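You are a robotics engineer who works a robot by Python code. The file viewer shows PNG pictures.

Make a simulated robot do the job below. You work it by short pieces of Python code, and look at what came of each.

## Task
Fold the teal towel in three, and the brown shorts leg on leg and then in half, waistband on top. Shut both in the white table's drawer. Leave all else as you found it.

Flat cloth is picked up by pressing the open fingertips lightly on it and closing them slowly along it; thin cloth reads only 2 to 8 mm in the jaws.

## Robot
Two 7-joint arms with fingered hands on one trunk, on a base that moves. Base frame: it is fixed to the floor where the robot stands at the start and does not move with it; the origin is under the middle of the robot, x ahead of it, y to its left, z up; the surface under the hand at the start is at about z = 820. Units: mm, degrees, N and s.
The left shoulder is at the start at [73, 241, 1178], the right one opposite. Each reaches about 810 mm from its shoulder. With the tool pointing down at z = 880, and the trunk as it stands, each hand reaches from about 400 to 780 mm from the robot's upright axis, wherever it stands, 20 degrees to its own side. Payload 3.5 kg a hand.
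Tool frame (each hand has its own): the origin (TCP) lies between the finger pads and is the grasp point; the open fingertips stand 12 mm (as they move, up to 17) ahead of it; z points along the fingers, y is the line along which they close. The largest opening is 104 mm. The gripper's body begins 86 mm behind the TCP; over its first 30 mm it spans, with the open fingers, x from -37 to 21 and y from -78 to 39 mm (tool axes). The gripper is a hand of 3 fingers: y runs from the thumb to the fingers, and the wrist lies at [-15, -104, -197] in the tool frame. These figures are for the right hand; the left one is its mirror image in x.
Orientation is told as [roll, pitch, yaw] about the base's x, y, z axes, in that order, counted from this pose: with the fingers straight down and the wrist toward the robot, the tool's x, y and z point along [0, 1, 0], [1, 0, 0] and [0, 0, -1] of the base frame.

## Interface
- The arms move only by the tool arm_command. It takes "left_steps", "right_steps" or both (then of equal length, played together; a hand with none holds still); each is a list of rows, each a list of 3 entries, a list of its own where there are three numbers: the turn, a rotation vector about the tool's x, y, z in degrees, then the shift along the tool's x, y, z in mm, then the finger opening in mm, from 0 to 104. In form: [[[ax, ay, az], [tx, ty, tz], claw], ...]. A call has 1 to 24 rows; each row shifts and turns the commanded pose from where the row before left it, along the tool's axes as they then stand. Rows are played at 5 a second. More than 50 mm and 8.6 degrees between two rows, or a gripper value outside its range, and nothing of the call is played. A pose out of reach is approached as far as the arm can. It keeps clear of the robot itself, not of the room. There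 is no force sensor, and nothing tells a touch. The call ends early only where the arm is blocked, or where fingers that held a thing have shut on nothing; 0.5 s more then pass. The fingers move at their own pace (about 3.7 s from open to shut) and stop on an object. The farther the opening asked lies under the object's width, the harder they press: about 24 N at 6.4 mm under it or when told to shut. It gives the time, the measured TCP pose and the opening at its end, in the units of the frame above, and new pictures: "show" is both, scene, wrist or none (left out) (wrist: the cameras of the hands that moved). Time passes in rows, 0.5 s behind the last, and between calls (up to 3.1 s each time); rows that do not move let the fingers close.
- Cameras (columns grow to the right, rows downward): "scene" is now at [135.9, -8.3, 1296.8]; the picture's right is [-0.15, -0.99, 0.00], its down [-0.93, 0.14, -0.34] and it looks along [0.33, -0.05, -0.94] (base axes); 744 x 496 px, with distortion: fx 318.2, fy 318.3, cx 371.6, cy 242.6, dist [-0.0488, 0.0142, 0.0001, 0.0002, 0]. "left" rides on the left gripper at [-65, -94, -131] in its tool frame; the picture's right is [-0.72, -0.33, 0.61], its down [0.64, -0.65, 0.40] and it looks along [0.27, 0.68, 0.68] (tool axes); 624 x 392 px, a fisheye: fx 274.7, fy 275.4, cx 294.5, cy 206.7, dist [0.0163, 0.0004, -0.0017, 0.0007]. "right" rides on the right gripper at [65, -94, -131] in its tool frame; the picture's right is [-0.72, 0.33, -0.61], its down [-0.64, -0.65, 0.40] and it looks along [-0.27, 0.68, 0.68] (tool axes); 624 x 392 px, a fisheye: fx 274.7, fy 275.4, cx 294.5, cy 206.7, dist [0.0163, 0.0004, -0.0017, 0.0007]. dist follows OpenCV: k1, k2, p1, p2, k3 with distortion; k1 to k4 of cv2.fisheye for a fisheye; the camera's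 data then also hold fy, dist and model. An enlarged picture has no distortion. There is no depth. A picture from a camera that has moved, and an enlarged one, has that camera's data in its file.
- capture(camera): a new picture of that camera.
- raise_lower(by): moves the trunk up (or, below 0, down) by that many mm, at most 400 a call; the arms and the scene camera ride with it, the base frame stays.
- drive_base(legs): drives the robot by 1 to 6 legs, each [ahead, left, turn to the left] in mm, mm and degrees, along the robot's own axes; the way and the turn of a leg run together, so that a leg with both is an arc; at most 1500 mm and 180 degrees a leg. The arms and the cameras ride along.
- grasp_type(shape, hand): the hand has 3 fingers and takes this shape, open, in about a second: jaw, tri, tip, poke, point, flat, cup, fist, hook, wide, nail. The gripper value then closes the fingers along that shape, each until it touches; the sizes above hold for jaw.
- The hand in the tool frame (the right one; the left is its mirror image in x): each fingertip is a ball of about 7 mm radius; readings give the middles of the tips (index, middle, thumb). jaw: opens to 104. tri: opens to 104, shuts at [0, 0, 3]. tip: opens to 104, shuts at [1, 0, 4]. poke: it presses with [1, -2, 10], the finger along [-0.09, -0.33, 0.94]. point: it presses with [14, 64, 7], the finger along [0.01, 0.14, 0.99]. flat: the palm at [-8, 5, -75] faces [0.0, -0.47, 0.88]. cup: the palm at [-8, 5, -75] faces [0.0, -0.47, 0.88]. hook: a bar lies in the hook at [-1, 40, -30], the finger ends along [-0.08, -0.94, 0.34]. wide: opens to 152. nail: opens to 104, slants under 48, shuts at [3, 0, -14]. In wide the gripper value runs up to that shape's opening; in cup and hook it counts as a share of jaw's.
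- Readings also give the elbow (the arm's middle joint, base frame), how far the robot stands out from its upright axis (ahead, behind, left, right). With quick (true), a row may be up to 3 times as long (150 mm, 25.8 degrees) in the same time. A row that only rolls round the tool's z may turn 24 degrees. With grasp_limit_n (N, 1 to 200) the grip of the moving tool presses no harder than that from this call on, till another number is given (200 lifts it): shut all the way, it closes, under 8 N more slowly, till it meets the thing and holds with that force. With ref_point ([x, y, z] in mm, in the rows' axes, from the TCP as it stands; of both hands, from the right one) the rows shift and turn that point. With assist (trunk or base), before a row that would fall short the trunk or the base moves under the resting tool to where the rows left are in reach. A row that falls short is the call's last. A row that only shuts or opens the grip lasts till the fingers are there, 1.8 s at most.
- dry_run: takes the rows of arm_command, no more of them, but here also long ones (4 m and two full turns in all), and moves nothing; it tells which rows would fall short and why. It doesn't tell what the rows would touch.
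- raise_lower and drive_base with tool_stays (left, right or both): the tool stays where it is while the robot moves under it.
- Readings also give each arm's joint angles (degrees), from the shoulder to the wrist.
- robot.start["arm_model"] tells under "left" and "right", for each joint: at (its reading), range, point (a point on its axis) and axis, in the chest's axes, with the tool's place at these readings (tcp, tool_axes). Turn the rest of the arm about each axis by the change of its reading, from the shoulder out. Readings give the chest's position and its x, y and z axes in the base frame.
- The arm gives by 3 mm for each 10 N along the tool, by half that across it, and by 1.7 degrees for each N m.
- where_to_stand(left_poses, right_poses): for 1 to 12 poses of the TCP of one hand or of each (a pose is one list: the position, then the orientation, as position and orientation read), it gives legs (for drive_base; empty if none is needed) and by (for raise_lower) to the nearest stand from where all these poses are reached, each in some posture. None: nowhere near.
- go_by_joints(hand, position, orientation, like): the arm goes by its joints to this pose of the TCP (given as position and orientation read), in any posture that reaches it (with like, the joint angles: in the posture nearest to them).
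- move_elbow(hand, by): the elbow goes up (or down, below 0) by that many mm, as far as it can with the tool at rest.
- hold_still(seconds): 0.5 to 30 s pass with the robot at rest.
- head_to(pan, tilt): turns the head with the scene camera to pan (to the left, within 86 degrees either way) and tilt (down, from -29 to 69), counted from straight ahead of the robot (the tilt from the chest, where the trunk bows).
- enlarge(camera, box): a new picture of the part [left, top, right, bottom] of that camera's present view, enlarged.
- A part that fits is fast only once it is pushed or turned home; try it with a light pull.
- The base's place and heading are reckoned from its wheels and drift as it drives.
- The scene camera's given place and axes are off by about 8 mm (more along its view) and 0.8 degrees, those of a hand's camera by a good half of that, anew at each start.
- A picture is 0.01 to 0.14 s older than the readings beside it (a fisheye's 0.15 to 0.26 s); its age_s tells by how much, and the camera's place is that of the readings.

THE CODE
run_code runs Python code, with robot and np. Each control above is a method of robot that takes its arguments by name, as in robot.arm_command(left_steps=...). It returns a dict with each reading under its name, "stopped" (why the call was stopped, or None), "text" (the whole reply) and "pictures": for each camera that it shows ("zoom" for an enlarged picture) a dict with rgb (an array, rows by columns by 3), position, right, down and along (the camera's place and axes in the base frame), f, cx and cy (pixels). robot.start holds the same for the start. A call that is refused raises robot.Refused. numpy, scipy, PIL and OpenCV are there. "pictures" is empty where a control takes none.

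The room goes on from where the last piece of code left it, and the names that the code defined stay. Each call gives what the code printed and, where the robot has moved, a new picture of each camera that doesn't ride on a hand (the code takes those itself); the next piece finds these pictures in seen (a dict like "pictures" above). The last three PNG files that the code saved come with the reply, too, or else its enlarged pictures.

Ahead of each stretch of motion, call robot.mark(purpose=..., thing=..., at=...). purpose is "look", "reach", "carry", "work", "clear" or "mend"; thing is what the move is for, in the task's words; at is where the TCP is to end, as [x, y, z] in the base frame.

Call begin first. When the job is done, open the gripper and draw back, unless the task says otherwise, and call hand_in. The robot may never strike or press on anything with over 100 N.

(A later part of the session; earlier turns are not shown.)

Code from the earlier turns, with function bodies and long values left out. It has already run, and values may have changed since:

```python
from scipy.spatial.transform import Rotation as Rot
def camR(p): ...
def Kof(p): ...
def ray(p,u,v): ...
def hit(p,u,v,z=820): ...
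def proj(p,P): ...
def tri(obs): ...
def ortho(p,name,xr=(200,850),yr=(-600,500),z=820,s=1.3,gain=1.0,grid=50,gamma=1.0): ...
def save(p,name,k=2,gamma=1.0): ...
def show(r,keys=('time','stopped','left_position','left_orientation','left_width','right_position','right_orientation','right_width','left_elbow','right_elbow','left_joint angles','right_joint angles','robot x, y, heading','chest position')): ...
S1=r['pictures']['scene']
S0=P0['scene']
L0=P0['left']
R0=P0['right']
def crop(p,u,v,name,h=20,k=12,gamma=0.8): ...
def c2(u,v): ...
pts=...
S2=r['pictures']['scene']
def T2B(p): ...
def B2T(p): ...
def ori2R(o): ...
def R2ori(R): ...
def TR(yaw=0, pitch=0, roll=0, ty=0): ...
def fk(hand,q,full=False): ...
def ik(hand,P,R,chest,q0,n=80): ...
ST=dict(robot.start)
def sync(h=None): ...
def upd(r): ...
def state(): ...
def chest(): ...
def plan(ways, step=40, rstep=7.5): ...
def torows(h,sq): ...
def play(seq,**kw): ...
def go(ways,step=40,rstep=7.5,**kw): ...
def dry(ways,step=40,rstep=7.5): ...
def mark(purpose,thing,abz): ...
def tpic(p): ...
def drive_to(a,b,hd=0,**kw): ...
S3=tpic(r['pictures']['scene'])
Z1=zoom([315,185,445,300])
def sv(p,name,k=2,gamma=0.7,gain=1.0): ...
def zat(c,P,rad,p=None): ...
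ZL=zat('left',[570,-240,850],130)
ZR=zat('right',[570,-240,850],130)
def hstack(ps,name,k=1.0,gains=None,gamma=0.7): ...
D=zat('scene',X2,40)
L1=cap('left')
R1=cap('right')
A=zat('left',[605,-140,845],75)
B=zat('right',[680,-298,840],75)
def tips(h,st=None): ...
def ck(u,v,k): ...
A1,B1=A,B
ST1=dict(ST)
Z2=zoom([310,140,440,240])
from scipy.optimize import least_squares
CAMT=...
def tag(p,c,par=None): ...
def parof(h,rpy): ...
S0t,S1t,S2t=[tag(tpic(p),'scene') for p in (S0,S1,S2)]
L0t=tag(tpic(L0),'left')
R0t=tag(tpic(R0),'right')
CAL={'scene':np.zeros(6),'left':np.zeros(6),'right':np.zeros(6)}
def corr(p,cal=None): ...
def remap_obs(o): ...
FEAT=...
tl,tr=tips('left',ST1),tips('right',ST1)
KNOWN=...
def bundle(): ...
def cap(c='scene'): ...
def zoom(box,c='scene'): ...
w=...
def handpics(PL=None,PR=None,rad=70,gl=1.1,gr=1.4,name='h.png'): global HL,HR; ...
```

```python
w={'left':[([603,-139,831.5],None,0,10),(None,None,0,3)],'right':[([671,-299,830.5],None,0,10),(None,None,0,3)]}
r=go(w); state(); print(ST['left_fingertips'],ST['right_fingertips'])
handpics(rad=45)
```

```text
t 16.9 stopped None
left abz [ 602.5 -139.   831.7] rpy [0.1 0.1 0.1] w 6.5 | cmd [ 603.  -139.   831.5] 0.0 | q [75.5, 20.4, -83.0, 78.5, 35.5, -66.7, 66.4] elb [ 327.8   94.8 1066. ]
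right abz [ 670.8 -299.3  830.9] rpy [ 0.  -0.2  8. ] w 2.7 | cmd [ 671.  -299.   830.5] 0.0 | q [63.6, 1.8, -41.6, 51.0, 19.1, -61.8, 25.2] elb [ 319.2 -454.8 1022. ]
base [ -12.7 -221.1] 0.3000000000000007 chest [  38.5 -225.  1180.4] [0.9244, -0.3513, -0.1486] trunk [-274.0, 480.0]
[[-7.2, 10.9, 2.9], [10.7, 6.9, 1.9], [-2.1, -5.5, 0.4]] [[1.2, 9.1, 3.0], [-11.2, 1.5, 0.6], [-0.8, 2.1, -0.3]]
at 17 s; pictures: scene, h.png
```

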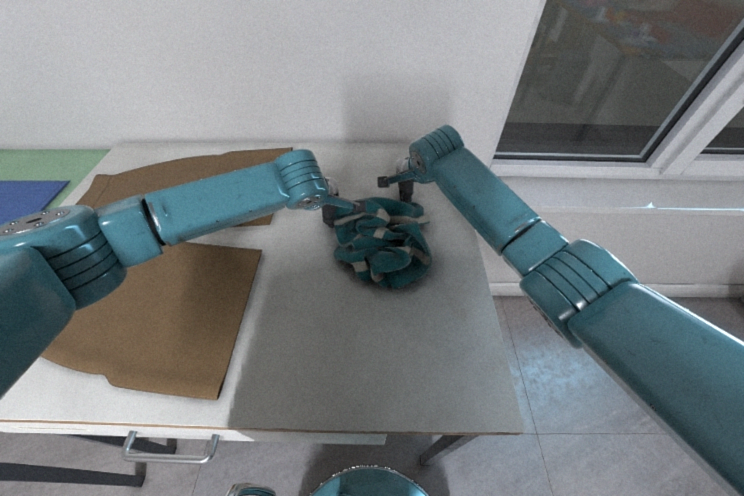

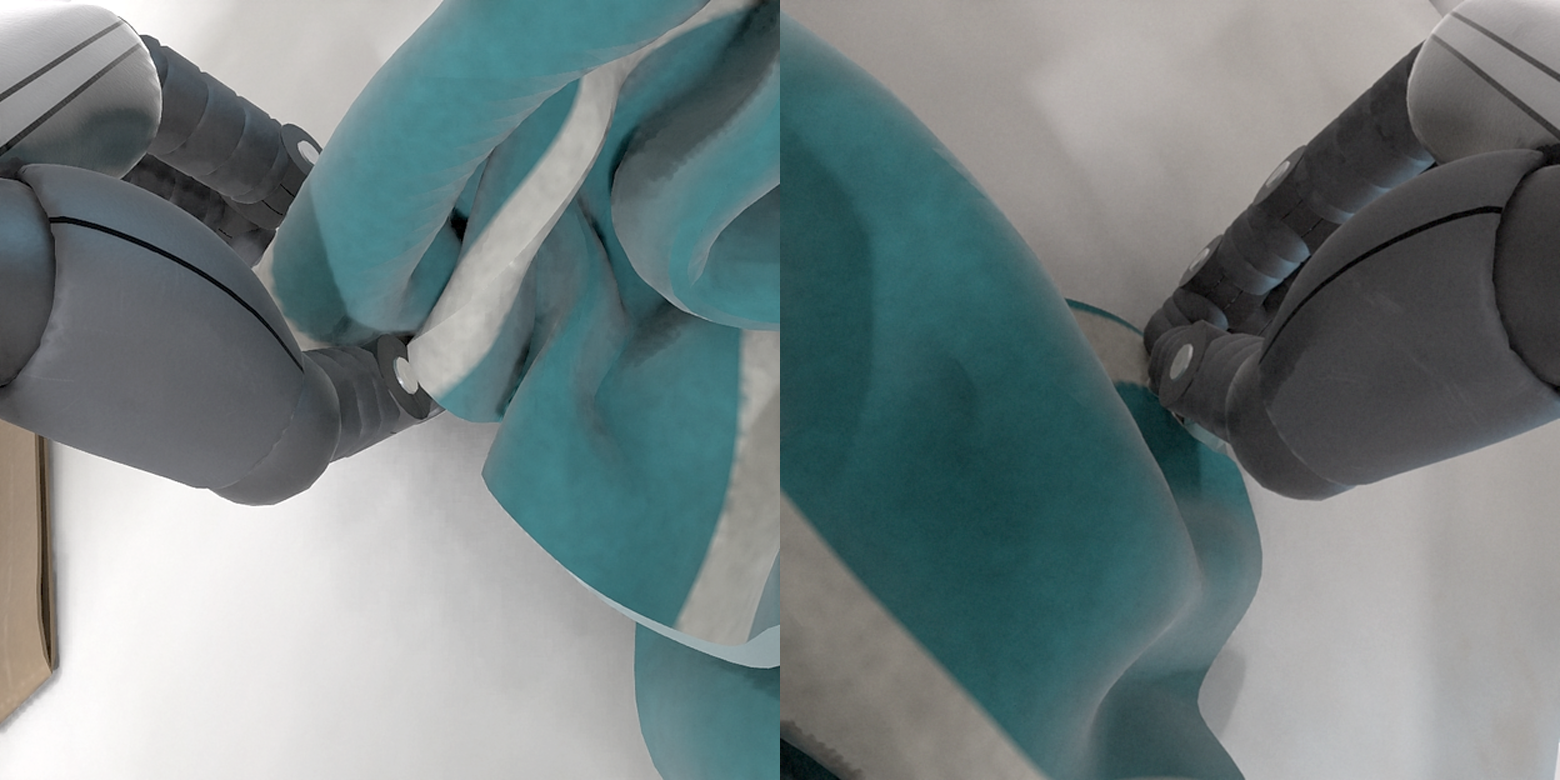

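```python
mark('work','teal towel',[590,-120,990])
w={'left':[([606,-135,870],None,0,3),([590,-120,990],TR(0,-15),0,6)],'right':[([672,-302,870],None,0,3),([600,-330,990],TR(0,-15),0,6)]}
r=go(w); state(); print(ST['left_fingertips'],ST['right_fingertips'])
handpics(rad=70)
Z=zoom([270,90,500,320]); sv(Z,'z.png',gain=1.3)
```

```text
t 19.2 stopped None
left abz [ 590.3 -120.2  990.1] rpy [ -0.2 -14.7   0.1] w 1.4 | cmd [ 590. -120.  990.] 0.0 | q [86.3, 31.3, -79.0, 104.7, 31.8, -80.1, 73.1] elb [ 324.1  149.1 1125. ]
right abz [ 599.5 -331.1  990. ] rpy [ -0.  -14.9   0. ] w 2.0 | cmd [ 600. -330.  990.] 0.0 | q [57.8, 15.4, -39.8, 102.9, 9.9, -90.9, 41.5] elb [ 297.8 -527.3 1001. ]
base [ -12.7 -221.1] 0.3000000000000007 chest [  38.9 -225.1 1180.5] [0.9244, -0.3513, -0.1488] trunk [-274.0, 480.0]
[[-6.9, 12.9, 4.4], [10.8, 0.2, 0.1], [0.1, -1.5, 1.1]] [[3.2, 5.2, 3.7], [-11.3, 3.7, 1.7], [-1.9, -0.3, -1.2]]
at 20 s; pictures: scene, h.png, z.png
```

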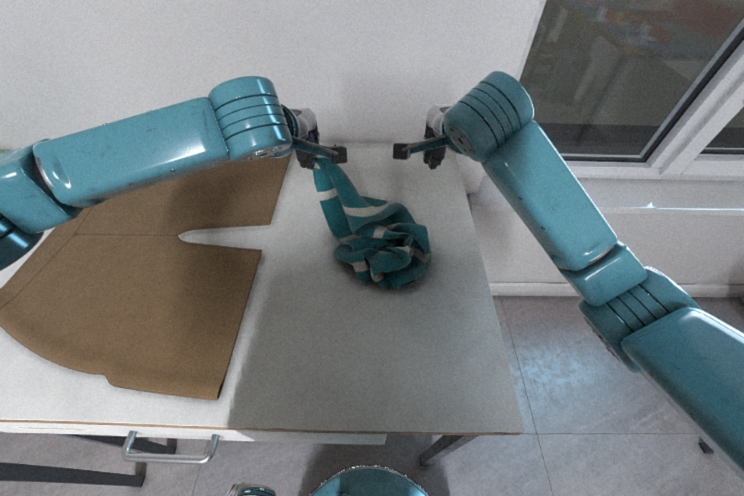

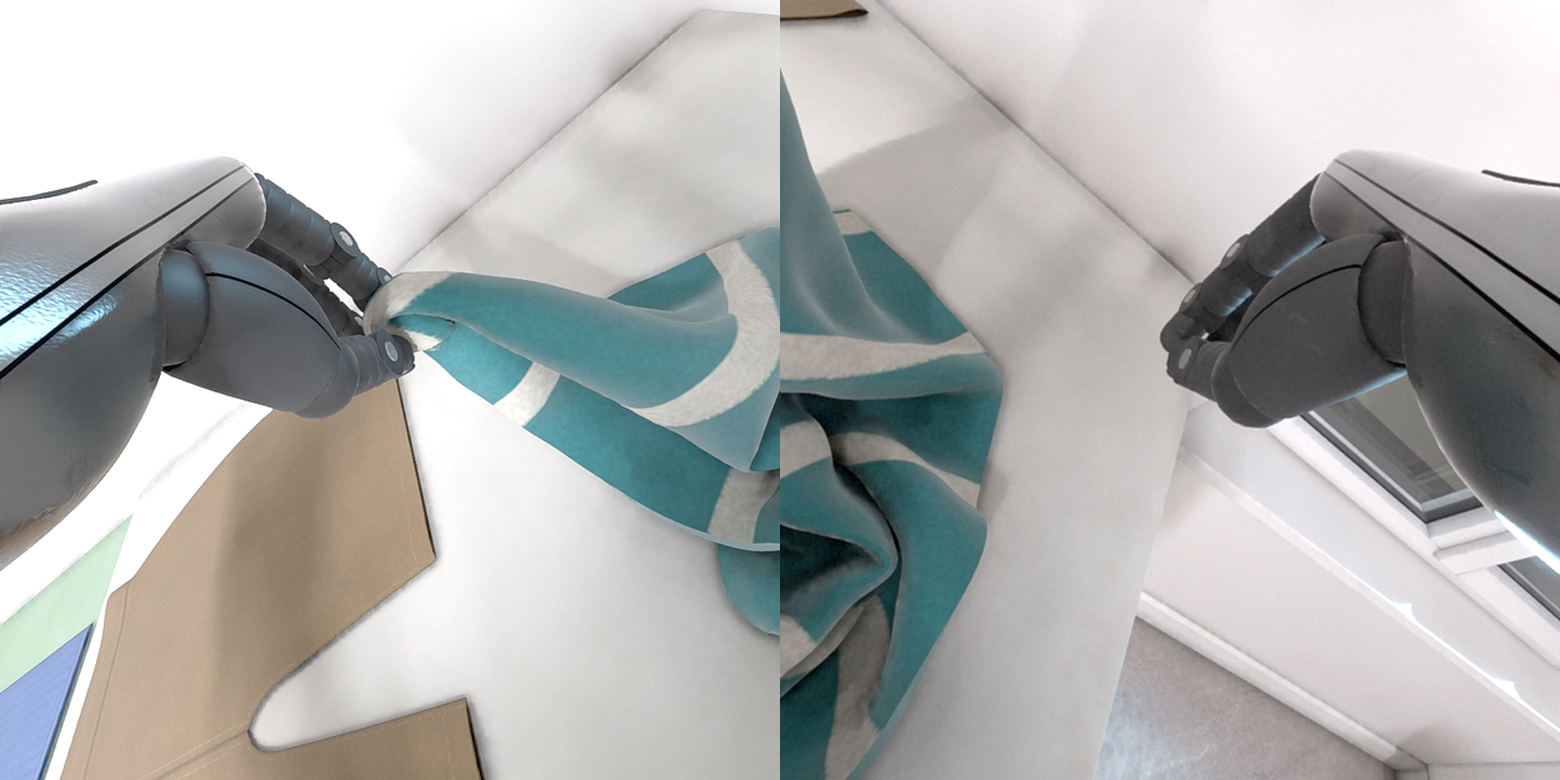

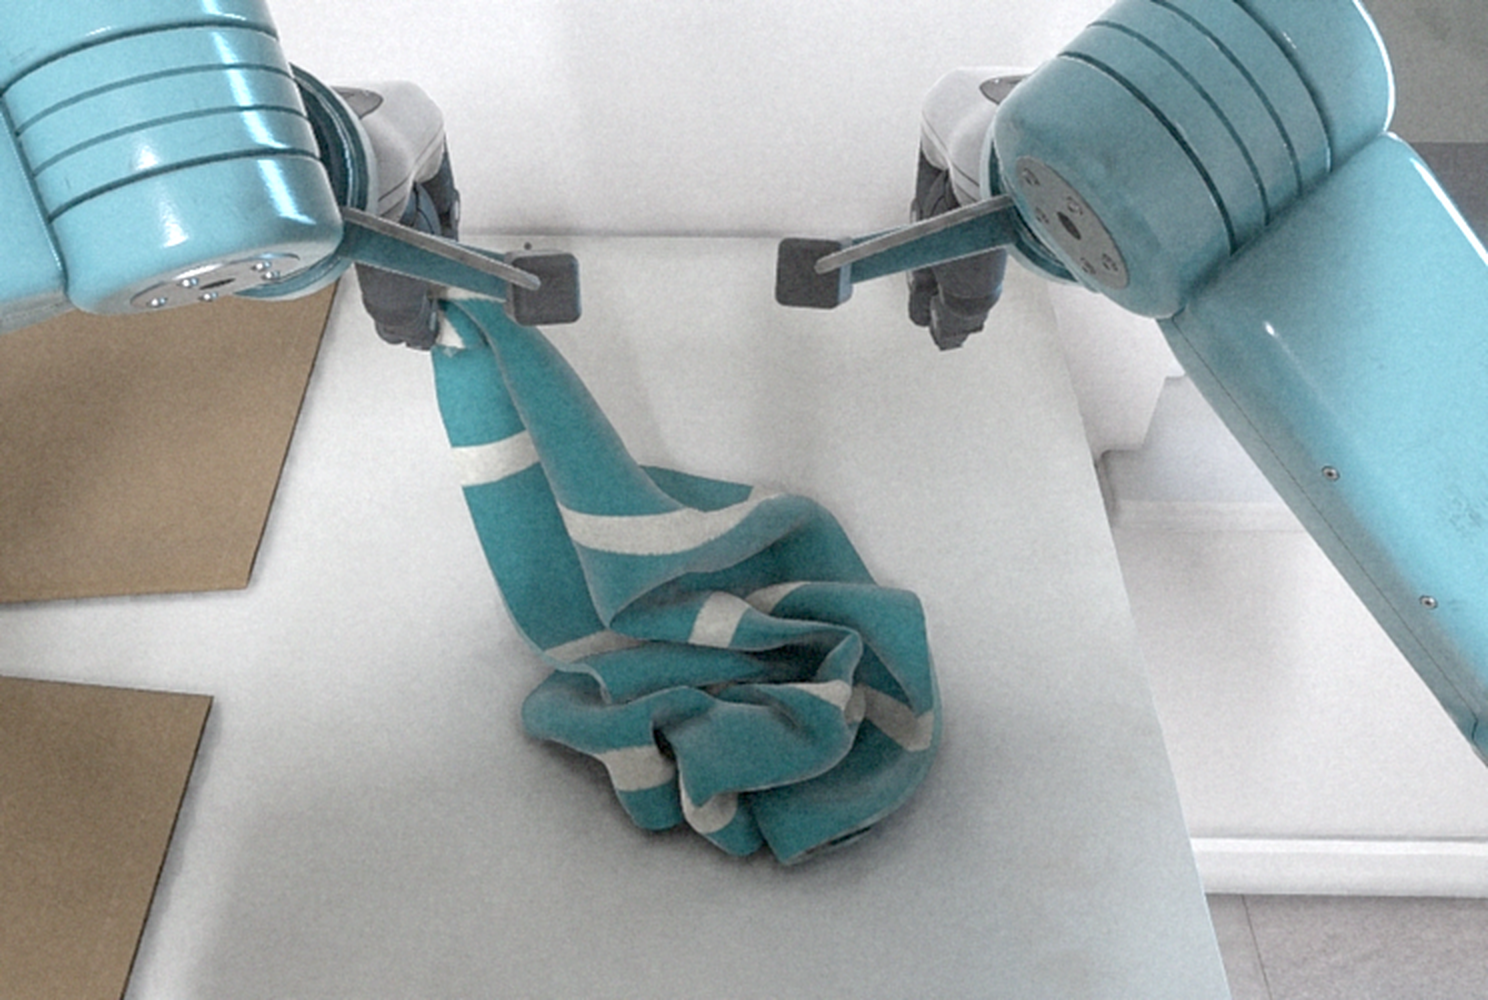

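```python
X=hit(HR,*ck(848-780,210,1.25),z=826); print(X)
A=zat('left',X+[-20,20,30],110); B=zat('right',X+[-20,20,30],110)
sv(A,'a.png',k=1.6,gain=1.1); sv(B,'b.png',k=1.6,gain=1.4)
C_=zat('left',B2T(ST['left_position']),25); sv(C_,'c.png',k=1.3,gain=1.2)
```

```text
[ 695.9 -158.4  826. ]
at 20 s; pictures: a.png, b.png, c.png
```

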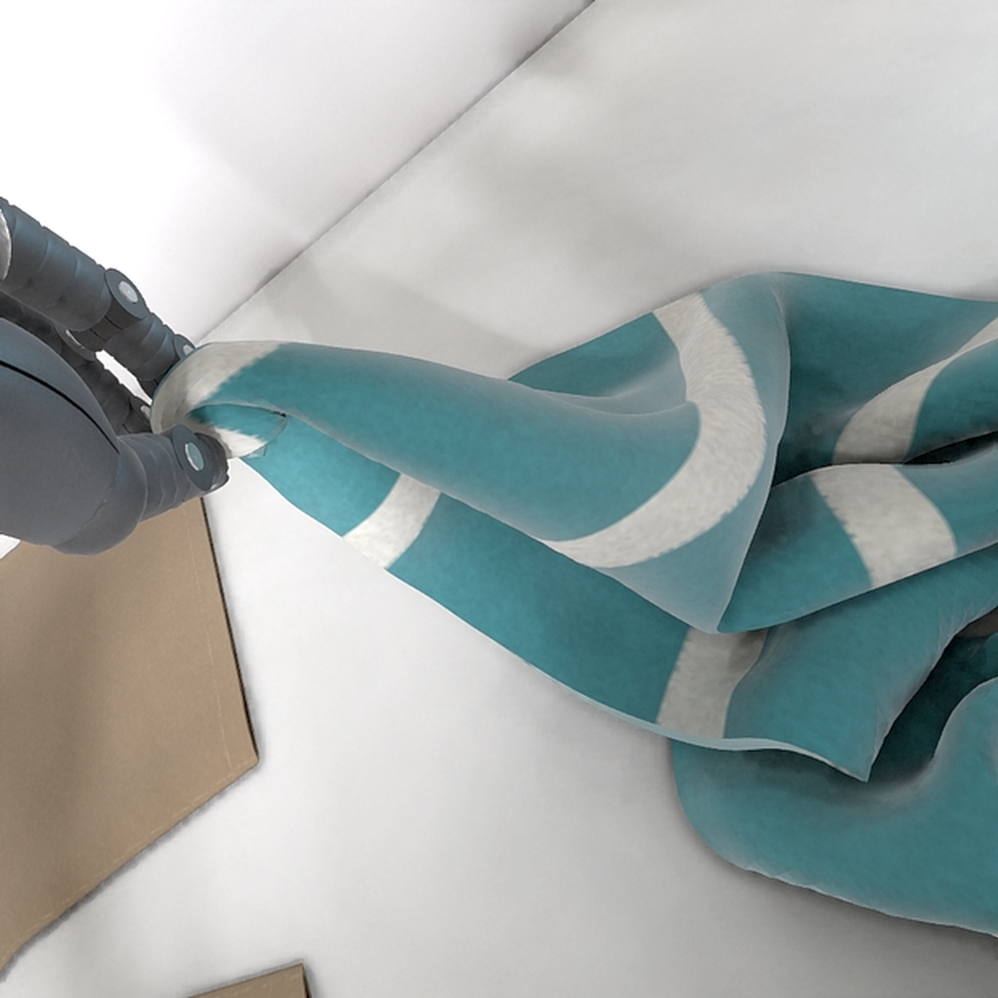

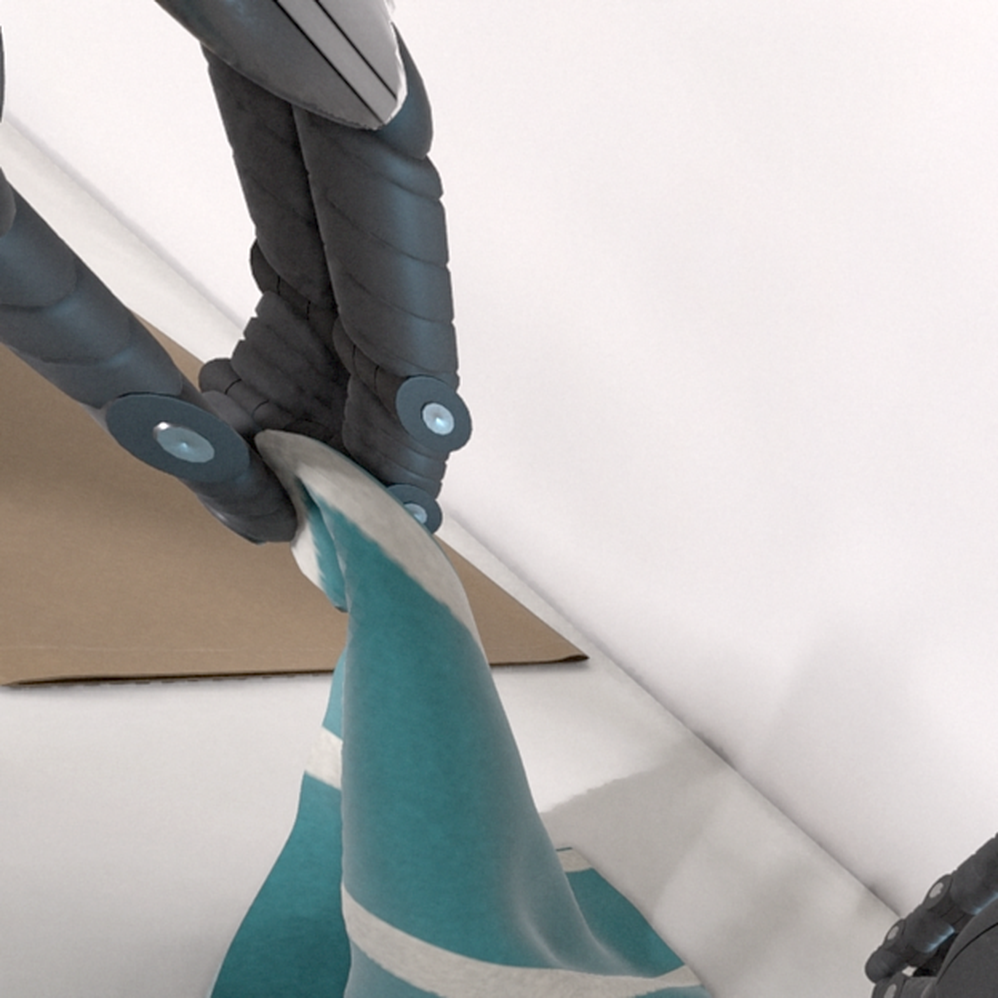

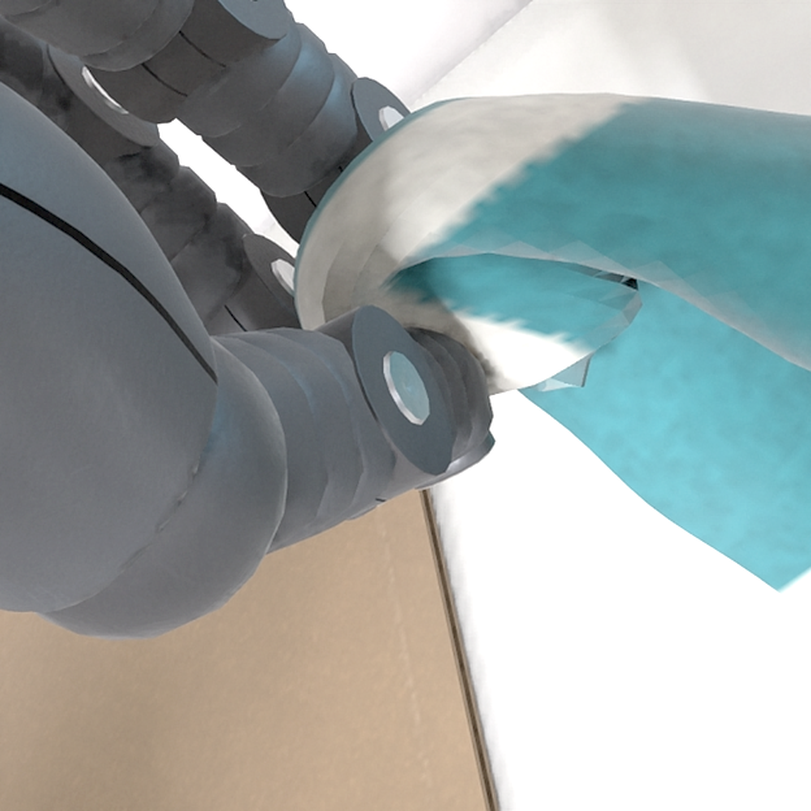

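```python
mark('mend','teal towel',[570,-130,1200])
w={'left':[([570,-130,1200],TR(0,-50),0,8)]}
dry(w)
r=go(w); state(); print(ST['left_fingertips'])
Z=zoom([200,0,560,330]); sv(Z,'z.png',gain=1.3)
B=zat('right',[590,-150,950],150); sv(B,'b.png',k=1.6,gain=1.4)
A=zat('left',[590,-150,950],150); sv(A,'a.png',k=1.6,gain=1.1)
```

```text
8 rows: every row is in reach
left fingertips at the last pose, as now bent (base frame): [[495.0, -336.0, 1207.0], [490.0, -315.0, 1200.0], [486.0, -325.0, 1198.0]]
STOPPED stopped in row 1 (right hand): the held thing left the tool; the commanded pose is now the measured one ['left']
time: 20.2
left_position: [505.3, -324.4, 1010.9]
left_orientation: [-0.2, -18.6, -20.9]
left_width: 1.4
left_shape: jaw
left_fingertips: [[-6.9, 12.9, 4.4], [10.8, 0.2, 0.1], [0.1, -1.5, 1.1]]
left_joint angles: [87.0, 31.9, -78.4, 108.0, 29.0, -81.8, 74.4]
left_elbow: [357.0, 26.0, 1129.0]
right_position: [442.1, -523.9, 989.9]
right_orientation: [0.1, -15.0, -21.0]
right_width: 0.0
right_shape: jaw
right_fingertips: [[7.7, 2.0, 4.3], [-11.9, 2.0, 3.8], [-1.7, -3.0, 0.1]]
right_joint angles: [57.9, 15.3, -39.8, 102.7, 9.9, -90.7, 41.5]
right_elbow: [90.0, -599.0, 1002.0]
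left joints allow a turn about the tool's z of: [160.0, -130.0]
trunk travel left (down, up): [-275.0, 480.0]
robot x, y
t 20.2 stopped stopped in row 1 (right hand): the held thing left the tool; the commanded pose is now the measured one
left abz [ 588.  -121.8 1010.9] rpy [ -0.2 -18.6   0.1] w 1.4 | cmd [ 588.  -121.8 1010.9] 0.0 | q [87.0, 31.9, -78.4, 108.0, 29.0, -81.8, 74.4] elb [ 324.   152.2 1129. ]
right abz [ 600.5 -330.7  989.9] rpy [  0.1 -15.   -0. ] w 0.0 | cmd [ 600. -330.  990.] 0.0 | q [57.9, 15.3, -39.8, 102.7, 9.9, -90.7, 41.5] elb [ 298.7 -527.  1002. ]
base [ -12.7 -221.1] 0.3000000000000007 chest [  39.  -225.1 1180.5] [0.9243, -0.3513, -0.1489] trunk [-275.0, 480.0]
[[-6.9, 12.9, 4.4], [10.8, 0.2, 0.1], [0.1, -1.5, 1.1]]
at 21 s; pictures: scene, z.png, b.png, a.png
```

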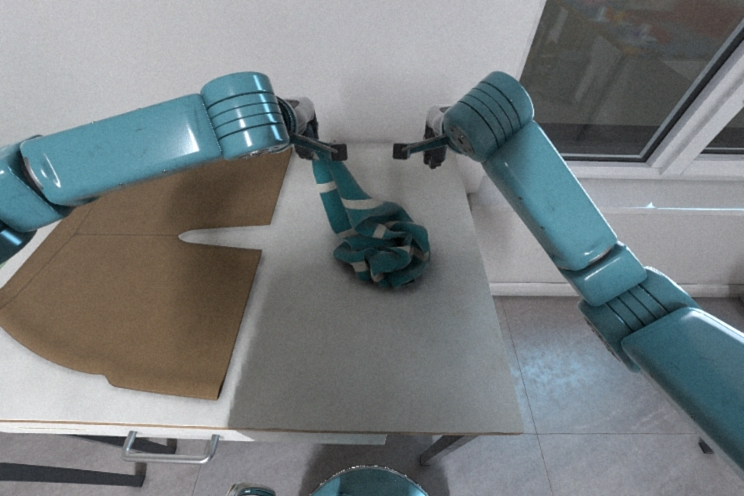

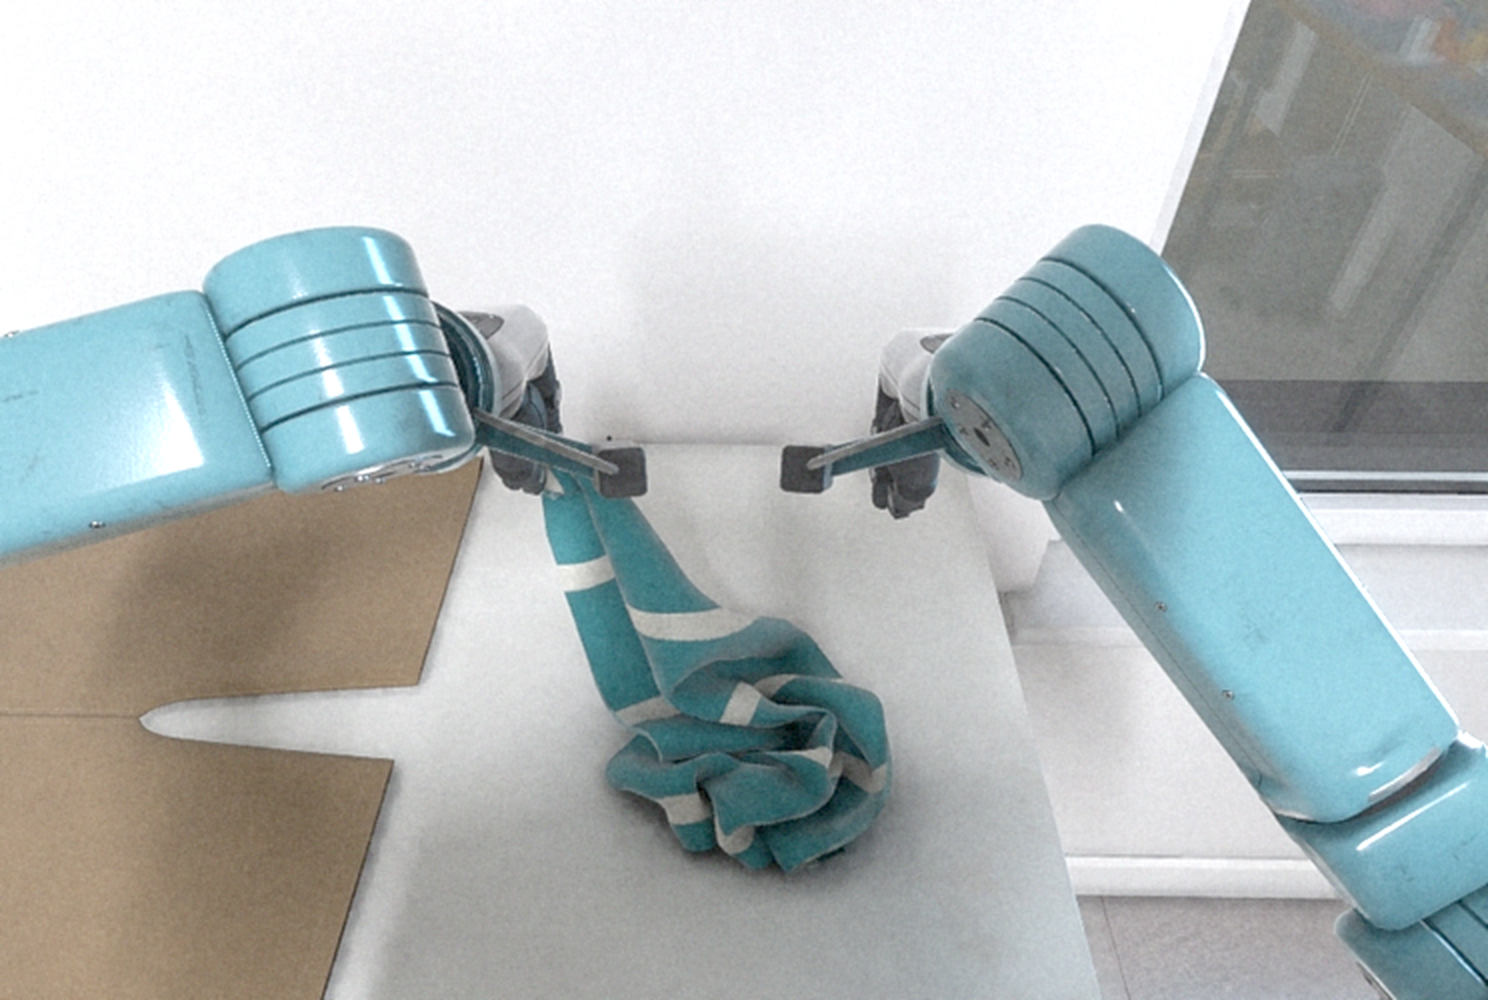

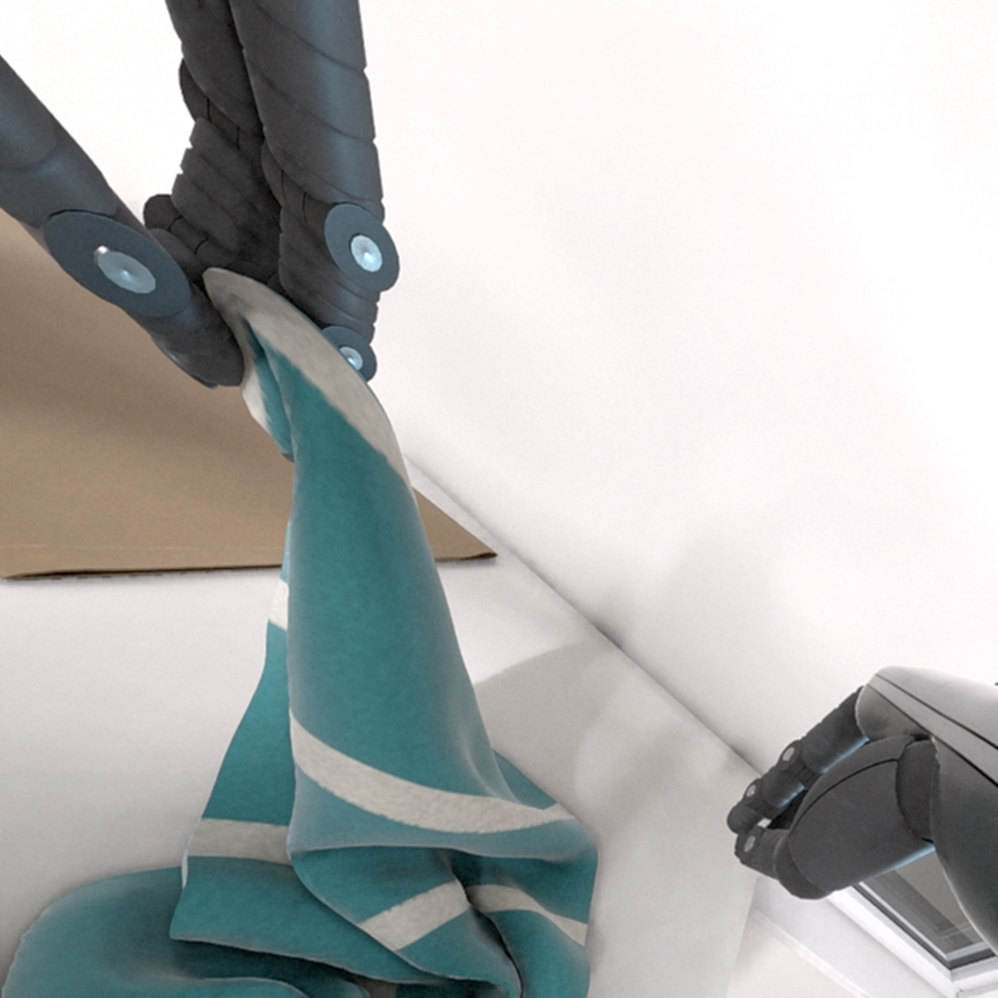

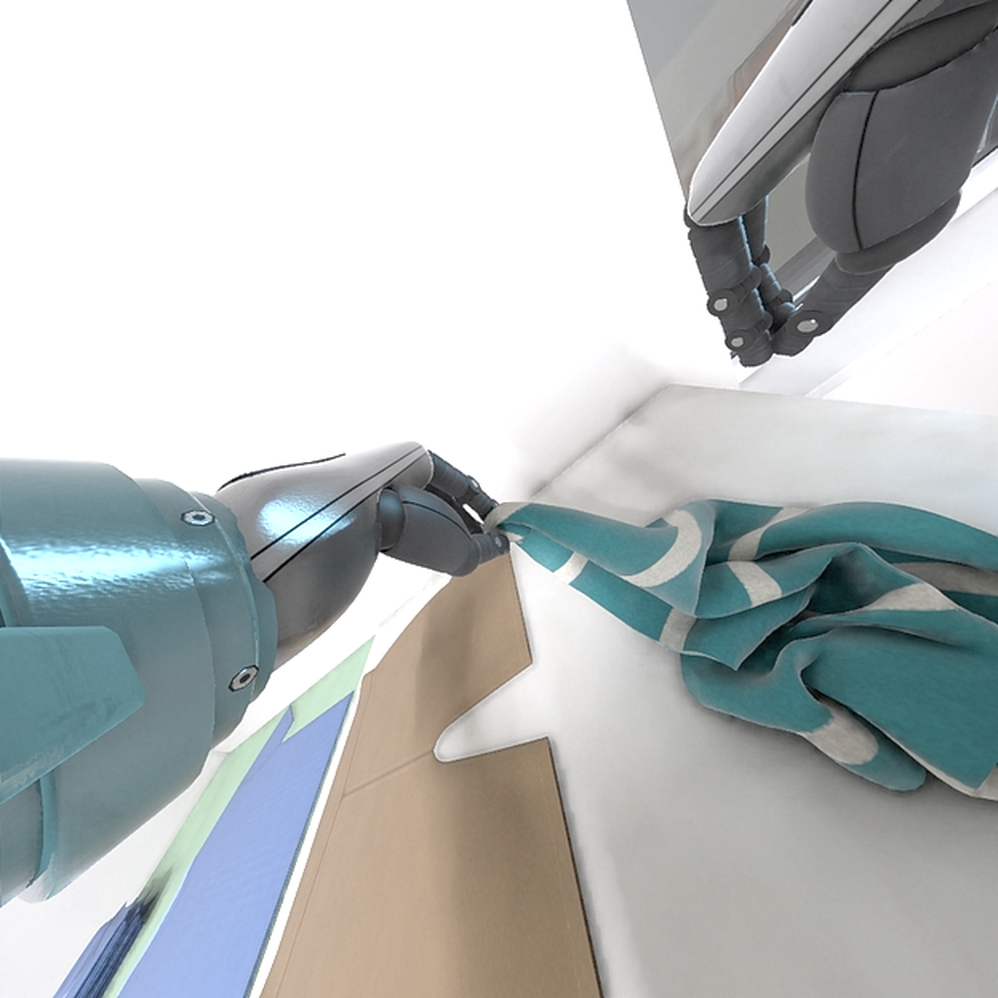

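```python
w={'left':[([570,-130,1200],TR(-45,-45),0,9)],'right':[([590,-370,1020],TR(20,-30),60,9)]}
dry(w)
r=go(w); state(); print(ST['left_fingertips'])
Z=zoom([200,0,560,330]); sv(Z,'z.png',gain=1.3)
B=zat('right',[590,-150,950],150); sv(B,'b.png',k=1.6,gain=1.4)
A=zat('left',[590,-150,950],150); sv(A,'a.png',k=1.6,gain=1.1)
```

```text
9 rows: every row is in reach
left fingertips at the last pose, as now bent (base frame): [[484.0, -340.0, 1206.0], [495.0, -321.0, 1200.0], [485.0, -326.0, 1199.0]]
right fingertips at the last pose, as now bent (base frame): [[423.0, -551.0, 1018.0], [423.0, -569.0, 1018.0], [412.0, -559.0, 1017.0]]
t 23.1 stopped None
left abz [ 570.3 -130.3 1200.2] rpy [  0.  -45.2 -45. ] w 1.4 | cmd [ 570. -130. 1200.] 0.0 | q [98.7, 52.9, -73.2, 109.4, 68.0, -26.6, 26.9] elb [ 261.1  240.6 1186. ]
right abz [ 590.5 -370.7 1020.2] rpy [  0.2 -29.9  20. ] w 57.5 | cmd [ 590. -370. 1020.] 60.0 | q [48.4, 32.7, -31.2, 114.8, 26.9, -64.4, 26.7] elb [ 246.9 -615.4  992. ]
base [ -12.7 -221.1] 0.3000000000000007 chest [  38.9 -225.1 1180.6] [0.9244, -0.3513, -0.1488] trunk [-275.0, 480.0]
[[-6.3, 13.6, 5.1], [10.8, 0.2, 0.1], [0.4, 0.6, -0.4]]
at 25 s; pictures: scene, z.png, b.png, a.png
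```

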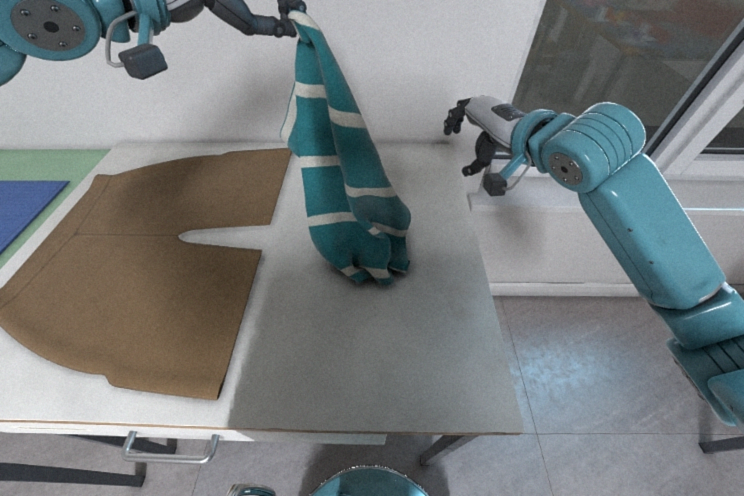

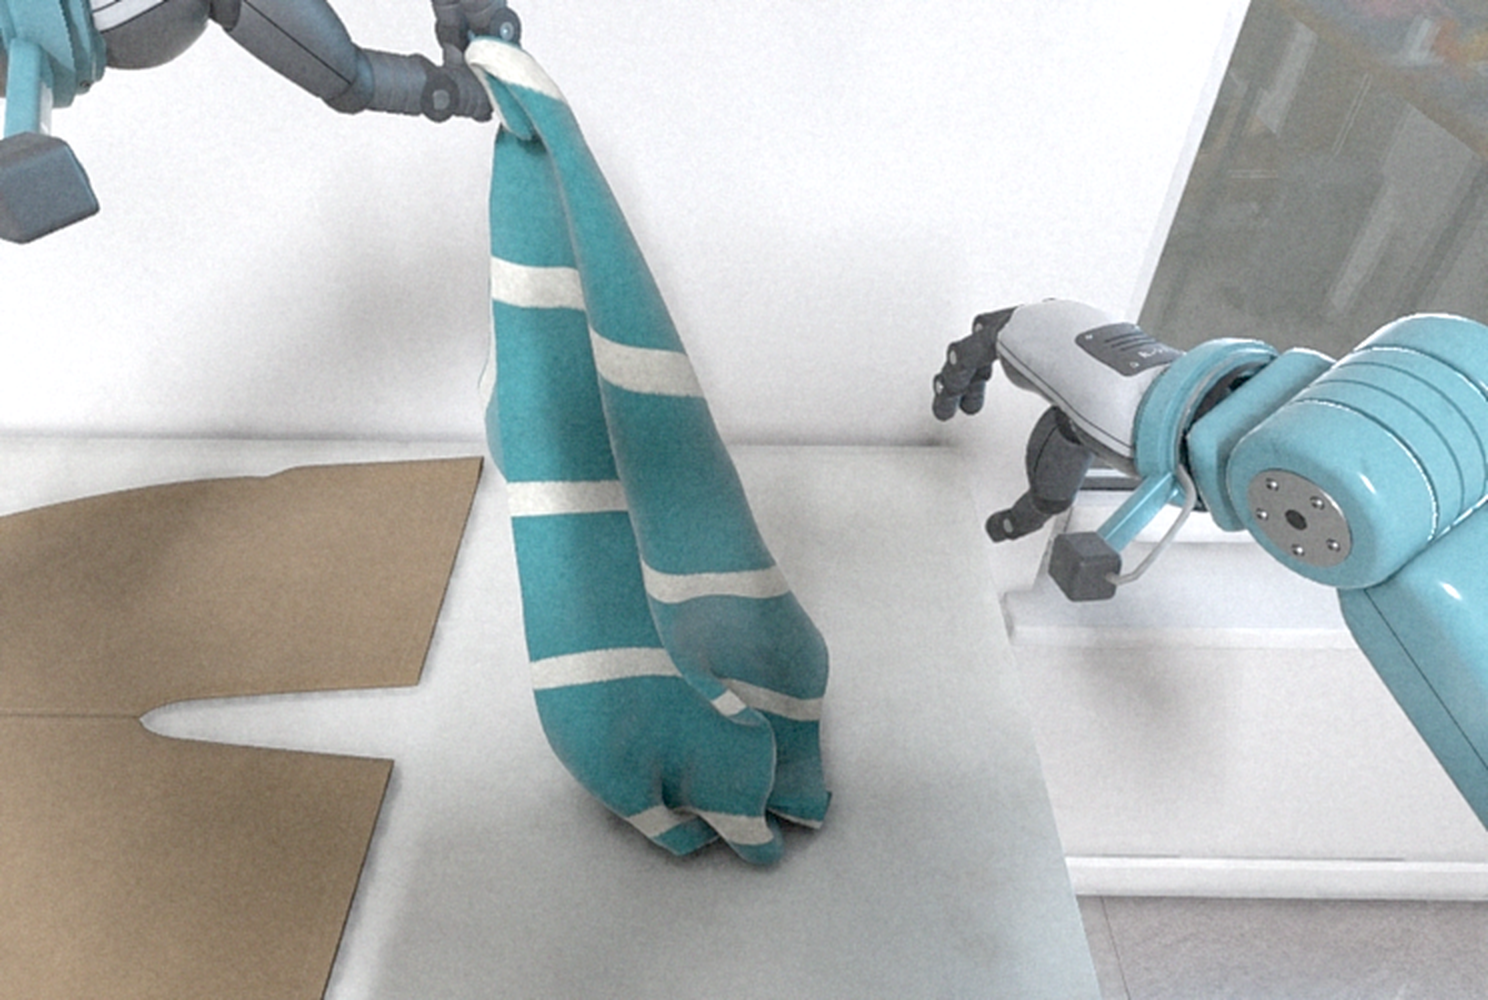

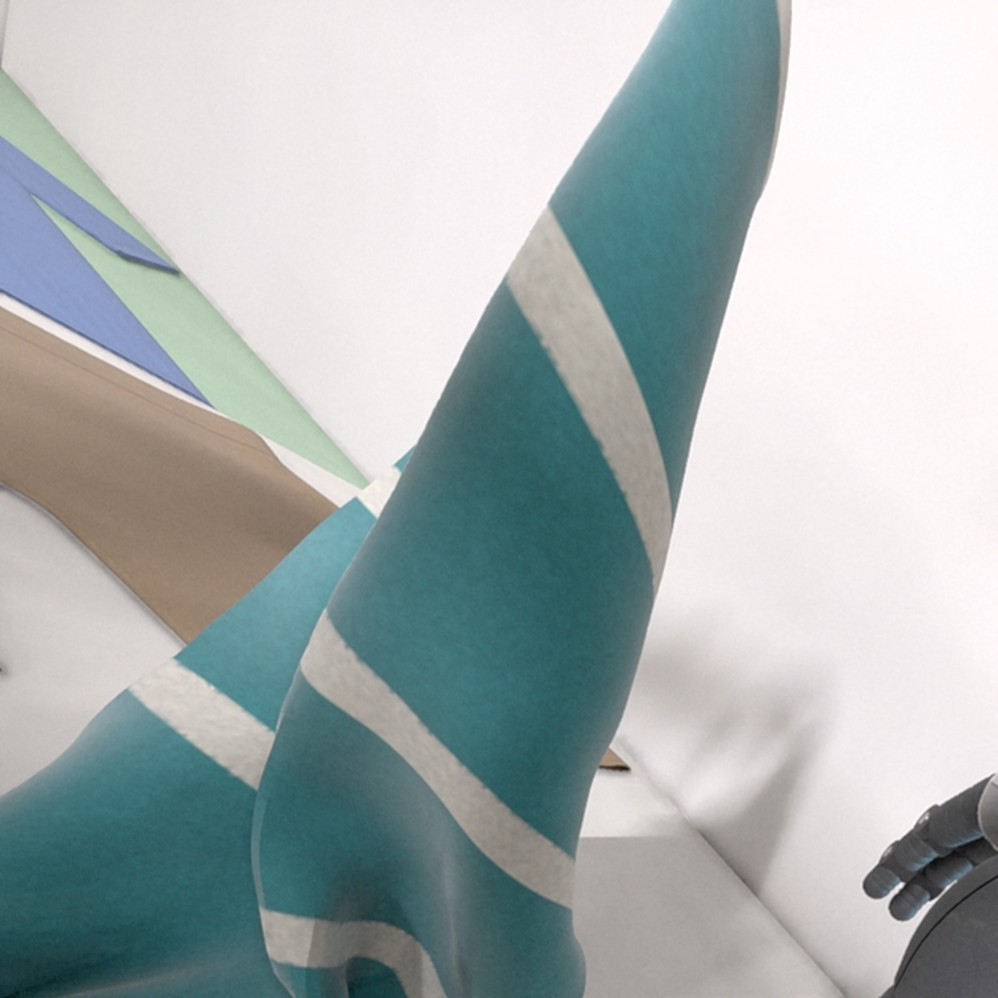

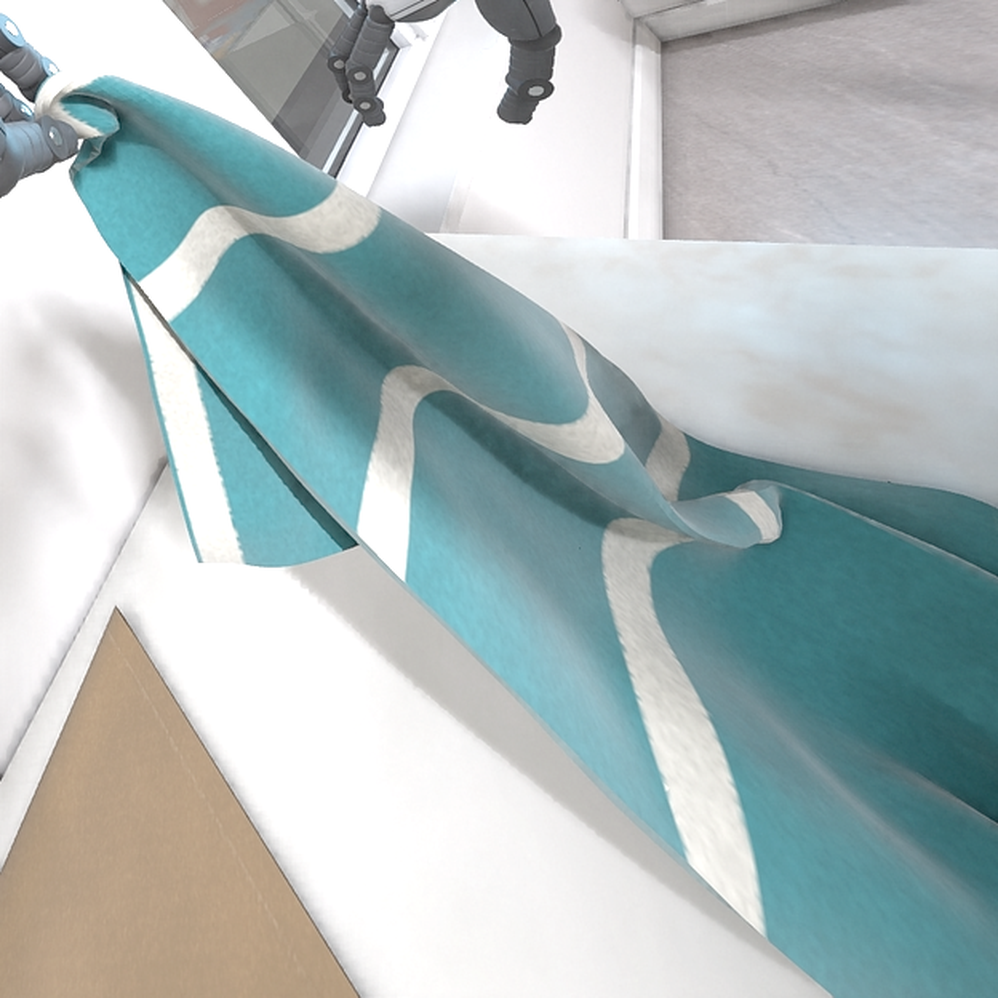

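```python
Z=zoom([220,0,440,300]); sv(Z,'z.png',gain=1.3)
A=zat('left',[620,-100,1000],130); sv(A,'a.png',k=1.6,gain=1.1)
B=zat('right',[590,-130,1080],200); sv(B,'b.png',k=1.6,gain=1.3)
```

```text
at 25 s; pictures: z.png, a.png, b.png
```

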